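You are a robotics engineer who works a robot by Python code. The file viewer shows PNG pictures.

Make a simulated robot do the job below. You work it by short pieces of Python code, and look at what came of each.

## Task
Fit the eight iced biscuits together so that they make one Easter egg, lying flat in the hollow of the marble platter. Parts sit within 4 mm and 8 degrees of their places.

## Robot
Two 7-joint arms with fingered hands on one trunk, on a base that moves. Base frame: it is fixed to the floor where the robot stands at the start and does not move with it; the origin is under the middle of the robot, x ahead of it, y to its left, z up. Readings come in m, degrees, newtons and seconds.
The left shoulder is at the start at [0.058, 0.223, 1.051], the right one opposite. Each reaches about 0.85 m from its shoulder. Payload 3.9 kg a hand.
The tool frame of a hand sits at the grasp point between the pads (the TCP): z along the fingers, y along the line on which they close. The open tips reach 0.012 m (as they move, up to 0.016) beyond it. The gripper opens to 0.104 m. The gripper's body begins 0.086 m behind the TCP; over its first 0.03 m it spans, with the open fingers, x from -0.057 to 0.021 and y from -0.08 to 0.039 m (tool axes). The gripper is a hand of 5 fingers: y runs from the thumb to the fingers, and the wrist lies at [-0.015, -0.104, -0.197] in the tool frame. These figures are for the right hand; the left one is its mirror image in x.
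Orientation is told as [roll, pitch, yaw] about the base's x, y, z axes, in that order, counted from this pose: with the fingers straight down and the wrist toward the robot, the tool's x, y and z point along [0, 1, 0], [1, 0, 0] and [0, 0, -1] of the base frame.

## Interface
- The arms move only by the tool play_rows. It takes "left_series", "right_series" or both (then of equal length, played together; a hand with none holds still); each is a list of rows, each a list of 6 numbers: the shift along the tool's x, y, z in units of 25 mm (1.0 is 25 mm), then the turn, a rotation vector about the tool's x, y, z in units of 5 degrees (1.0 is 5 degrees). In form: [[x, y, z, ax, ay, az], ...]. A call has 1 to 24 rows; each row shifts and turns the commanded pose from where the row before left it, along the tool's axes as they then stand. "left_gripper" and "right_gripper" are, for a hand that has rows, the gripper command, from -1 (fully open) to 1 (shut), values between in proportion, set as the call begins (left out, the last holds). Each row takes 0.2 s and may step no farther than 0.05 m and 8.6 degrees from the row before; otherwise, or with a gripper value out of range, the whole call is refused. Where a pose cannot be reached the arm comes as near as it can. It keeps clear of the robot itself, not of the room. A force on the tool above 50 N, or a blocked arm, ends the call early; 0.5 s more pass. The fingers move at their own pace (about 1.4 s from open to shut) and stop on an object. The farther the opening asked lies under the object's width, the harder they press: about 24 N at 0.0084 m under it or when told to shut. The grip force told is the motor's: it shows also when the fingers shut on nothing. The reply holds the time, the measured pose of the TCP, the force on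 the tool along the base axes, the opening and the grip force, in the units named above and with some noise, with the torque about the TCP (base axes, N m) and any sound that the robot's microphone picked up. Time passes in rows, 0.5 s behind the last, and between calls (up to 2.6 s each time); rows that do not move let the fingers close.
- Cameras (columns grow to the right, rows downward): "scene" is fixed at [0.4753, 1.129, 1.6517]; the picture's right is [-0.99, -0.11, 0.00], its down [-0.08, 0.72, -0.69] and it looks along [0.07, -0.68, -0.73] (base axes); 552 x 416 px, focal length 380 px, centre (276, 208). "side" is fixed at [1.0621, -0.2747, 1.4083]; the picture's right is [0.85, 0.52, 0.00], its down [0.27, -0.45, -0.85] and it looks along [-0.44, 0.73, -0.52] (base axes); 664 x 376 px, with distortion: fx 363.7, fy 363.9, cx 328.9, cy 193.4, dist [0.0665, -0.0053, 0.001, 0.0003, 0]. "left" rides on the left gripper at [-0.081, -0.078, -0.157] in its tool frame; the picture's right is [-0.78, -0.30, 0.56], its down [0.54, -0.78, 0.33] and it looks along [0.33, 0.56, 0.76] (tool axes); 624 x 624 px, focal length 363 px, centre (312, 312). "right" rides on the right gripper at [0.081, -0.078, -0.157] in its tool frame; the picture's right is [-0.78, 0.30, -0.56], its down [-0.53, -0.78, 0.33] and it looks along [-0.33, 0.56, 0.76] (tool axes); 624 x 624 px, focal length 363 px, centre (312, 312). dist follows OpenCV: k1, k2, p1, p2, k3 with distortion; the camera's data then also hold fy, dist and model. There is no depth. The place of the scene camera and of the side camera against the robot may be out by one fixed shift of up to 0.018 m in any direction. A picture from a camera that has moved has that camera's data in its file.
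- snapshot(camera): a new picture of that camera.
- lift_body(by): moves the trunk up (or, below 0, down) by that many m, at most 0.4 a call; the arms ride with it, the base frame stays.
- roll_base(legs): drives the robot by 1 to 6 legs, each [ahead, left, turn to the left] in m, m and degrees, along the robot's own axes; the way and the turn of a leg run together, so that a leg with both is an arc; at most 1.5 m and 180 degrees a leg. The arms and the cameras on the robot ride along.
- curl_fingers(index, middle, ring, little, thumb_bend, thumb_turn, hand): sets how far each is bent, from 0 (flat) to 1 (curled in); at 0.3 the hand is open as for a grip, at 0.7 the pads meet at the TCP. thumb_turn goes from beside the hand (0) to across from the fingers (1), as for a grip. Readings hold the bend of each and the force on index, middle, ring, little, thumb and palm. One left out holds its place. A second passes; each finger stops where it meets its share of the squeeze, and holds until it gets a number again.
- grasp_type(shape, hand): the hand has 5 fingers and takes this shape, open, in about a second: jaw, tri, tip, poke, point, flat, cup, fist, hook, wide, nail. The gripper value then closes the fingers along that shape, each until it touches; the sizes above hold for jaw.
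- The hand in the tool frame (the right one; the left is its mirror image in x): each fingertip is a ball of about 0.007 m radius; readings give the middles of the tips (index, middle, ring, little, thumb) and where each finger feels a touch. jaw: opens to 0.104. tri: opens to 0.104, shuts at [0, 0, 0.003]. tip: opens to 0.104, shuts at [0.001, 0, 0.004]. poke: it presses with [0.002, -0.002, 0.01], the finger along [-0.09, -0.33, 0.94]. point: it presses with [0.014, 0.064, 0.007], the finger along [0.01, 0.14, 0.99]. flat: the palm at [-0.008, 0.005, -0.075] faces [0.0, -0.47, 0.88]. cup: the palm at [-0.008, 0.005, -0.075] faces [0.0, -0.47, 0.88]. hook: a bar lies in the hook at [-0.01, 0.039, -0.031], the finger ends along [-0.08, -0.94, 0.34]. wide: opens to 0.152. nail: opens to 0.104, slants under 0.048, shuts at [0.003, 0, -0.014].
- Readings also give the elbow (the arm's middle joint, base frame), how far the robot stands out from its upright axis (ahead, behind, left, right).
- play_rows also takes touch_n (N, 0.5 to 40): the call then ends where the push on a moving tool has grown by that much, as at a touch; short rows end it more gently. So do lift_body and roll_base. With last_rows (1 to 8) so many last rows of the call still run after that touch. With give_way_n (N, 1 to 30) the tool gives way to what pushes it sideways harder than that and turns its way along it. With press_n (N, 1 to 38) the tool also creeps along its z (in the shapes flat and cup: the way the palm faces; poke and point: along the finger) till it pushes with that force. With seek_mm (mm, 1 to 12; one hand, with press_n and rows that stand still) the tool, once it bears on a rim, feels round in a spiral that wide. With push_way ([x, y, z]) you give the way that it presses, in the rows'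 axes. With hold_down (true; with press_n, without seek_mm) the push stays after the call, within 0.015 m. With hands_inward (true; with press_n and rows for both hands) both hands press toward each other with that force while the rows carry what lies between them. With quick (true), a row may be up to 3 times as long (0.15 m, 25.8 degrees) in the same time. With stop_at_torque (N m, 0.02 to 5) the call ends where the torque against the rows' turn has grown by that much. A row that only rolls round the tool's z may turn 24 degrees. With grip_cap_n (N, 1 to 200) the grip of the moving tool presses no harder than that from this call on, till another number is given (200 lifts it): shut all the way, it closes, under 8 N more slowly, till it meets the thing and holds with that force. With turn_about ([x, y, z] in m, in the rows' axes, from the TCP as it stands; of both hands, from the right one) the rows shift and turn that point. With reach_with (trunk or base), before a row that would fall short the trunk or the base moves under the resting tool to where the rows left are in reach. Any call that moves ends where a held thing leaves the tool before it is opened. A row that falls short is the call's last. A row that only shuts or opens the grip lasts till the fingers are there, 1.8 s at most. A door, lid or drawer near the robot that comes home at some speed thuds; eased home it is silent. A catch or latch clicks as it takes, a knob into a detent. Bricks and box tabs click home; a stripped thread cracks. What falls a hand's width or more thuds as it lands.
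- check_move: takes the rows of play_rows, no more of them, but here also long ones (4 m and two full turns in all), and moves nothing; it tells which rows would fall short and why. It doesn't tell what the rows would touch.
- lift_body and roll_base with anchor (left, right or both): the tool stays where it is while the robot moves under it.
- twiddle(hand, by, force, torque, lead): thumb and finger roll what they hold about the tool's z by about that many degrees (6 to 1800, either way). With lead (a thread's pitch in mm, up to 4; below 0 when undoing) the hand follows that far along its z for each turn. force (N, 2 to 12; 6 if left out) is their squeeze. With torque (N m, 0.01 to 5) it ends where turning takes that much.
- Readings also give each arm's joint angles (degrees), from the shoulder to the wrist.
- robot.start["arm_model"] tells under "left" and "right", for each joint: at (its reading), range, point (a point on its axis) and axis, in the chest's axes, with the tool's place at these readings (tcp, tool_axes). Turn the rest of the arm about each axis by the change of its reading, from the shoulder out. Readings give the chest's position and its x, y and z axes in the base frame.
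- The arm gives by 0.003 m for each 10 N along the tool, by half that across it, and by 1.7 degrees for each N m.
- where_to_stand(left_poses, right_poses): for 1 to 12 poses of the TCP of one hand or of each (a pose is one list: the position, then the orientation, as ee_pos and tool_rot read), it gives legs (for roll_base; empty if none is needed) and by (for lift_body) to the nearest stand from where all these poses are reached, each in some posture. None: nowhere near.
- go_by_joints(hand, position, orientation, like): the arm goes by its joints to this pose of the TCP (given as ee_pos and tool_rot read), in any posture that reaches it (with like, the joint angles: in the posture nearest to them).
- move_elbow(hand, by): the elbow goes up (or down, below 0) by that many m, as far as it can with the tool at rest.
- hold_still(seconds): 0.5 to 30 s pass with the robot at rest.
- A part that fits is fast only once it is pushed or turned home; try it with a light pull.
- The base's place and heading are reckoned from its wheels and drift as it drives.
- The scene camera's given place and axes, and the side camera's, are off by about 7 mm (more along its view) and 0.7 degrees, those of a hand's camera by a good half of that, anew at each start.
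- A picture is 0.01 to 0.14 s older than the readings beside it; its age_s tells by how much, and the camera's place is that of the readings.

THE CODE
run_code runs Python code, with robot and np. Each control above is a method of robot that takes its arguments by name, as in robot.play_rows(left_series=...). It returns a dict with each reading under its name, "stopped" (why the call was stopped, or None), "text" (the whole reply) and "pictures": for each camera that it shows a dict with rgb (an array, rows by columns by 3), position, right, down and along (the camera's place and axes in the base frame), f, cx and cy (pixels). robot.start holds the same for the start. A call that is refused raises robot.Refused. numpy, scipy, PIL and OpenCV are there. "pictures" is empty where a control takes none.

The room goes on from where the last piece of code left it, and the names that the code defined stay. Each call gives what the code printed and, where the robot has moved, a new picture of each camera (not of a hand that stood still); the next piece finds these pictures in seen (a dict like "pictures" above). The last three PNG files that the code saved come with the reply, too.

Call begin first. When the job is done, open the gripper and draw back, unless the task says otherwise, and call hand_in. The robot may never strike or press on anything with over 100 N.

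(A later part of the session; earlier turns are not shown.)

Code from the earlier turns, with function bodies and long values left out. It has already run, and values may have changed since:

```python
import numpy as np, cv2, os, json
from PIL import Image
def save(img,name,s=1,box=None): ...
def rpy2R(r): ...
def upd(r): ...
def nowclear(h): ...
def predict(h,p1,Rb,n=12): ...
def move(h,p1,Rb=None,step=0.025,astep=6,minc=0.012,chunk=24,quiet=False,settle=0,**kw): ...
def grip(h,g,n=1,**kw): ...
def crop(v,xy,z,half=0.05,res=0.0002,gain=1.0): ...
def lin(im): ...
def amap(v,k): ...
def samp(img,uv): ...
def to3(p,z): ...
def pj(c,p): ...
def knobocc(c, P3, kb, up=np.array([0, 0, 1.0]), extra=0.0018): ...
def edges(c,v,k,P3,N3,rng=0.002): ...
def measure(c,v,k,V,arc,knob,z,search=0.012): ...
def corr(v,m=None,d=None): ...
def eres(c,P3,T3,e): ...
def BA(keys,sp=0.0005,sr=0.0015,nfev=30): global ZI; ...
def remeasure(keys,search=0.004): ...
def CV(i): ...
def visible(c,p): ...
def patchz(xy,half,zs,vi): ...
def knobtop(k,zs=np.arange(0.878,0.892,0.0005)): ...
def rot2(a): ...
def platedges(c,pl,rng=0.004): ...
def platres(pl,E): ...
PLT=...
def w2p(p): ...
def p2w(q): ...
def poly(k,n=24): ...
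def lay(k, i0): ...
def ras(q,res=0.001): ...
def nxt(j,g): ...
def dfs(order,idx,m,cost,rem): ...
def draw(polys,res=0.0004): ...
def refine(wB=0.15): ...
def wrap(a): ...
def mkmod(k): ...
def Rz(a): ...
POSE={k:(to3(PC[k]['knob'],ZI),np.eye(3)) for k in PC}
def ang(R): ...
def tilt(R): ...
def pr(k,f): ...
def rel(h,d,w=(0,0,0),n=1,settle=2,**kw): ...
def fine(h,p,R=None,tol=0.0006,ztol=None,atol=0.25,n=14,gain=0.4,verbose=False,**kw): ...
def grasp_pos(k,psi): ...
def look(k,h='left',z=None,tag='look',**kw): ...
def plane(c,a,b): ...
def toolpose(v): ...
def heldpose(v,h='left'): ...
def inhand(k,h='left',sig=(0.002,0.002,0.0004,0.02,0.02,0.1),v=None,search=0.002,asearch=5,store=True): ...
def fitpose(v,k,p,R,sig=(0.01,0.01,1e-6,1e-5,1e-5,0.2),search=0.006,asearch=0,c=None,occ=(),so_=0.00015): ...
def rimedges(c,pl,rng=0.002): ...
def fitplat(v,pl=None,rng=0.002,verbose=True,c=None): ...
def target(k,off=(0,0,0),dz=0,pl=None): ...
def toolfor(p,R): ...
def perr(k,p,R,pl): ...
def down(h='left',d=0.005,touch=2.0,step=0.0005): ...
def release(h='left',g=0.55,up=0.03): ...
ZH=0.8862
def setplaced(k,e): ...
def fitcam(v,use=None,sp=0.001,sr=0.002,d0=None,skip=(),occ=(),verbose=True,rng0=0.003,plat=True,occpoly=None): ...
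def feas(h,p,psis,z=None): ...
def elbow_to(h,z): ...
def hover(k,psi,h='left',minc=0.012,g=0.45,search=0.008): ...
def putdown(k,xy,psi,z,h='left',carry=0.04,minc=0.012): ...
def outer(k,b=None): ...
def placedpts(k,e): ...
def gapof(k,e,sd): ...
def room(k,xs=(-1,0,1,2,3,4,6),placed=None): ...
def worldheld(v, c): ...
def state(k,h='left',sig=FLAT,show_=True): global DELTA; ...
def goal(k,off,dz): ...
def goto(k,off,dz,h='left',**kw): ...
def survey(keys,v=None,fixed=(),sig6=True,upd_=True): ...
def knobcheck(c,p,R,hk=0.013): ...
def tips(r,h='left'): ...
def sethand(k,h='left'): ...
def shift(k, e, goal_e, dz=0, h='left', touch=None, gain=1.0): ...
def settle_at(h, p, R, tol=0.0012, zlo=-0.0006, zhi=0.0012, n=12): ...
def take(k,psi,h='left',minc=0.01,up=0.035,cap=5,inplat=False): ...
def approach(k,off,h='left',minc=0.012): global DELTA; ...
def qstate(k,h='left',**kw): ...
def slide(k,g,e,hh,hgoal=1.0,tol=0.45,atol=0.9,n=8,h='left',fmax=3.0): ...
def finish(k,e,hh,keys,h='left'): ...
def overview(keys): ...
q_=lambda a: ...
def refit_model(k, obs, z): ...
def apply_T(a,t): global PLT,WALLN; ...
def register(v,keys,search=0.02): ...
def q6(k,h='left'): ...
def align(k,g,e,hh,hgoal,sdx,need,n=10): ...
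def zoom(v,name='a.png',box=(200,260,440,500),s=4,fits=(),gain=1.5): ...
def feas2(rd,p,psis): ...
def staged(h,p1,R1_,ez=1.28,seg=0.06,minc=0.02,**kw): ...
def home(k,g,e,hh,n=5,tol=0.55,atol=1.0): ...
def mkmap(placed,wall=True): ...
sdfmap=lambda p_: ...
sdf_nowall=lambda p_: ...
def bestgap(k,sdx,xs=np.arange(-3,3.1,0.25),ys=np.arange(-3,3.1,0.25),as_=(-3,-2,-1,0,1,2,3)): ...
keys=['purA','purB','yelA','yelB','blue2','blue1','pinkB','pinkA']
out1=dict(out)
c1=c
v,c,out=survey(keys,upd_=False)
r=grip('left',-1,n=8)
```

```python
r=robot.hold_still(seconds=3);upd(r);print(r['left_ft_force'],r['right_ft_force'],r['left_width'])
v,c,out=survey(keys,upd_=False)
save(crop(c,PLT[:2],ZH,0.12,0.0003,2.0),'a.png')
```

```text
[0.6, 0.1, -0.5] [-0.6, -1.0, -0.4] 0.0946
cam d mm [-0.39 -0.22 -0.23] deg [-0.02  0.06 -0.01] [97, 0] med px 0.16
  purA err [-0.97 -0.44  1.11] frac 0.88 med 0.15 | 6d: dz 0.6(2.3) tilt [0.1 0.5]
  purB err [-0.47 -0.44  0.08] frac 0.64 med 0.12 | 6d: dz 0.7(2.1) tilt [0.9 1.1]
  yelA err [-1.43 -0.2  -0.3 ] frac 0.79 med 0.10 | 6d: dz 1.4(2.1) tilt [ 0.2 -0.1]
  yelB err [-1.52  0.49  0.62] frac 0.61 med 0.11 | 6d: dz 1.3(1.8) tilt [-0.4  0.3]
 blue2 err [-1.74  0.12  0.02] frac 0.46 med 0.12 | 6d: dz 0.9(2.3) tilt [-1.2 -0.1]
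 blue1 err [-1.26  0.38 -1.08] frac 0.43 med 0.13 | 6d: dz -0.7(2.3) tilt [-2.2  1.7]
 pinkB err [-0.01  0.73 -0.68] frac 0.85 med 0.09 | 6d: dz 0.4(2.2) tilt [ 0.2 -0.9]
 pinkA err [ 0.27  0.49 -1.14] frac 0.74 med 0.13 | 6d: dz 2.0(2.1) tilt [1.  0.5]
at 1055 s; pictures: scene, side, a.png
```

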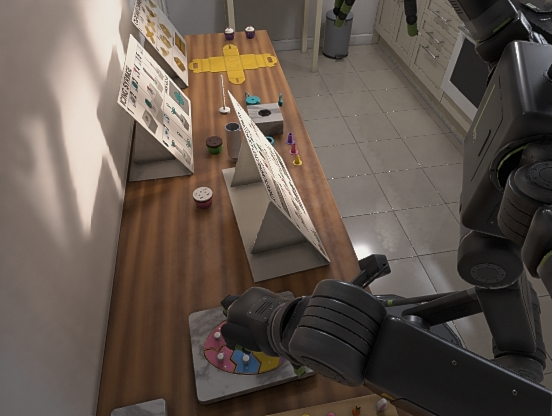

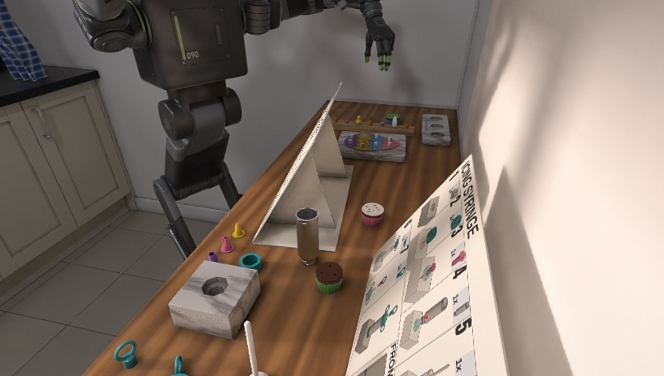

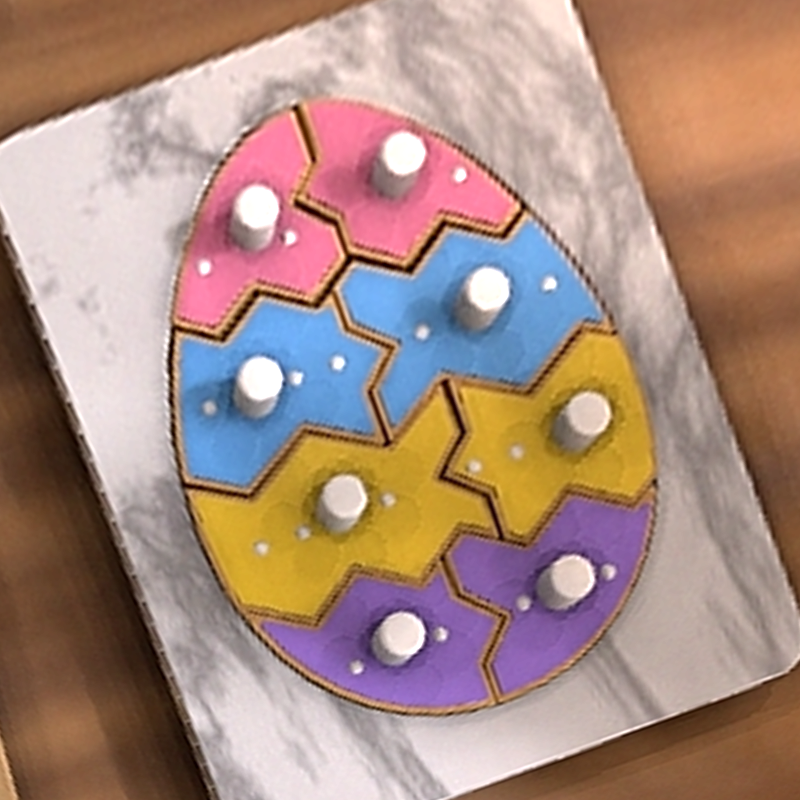

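Request:
hand_in()

```text
Handed in.
```

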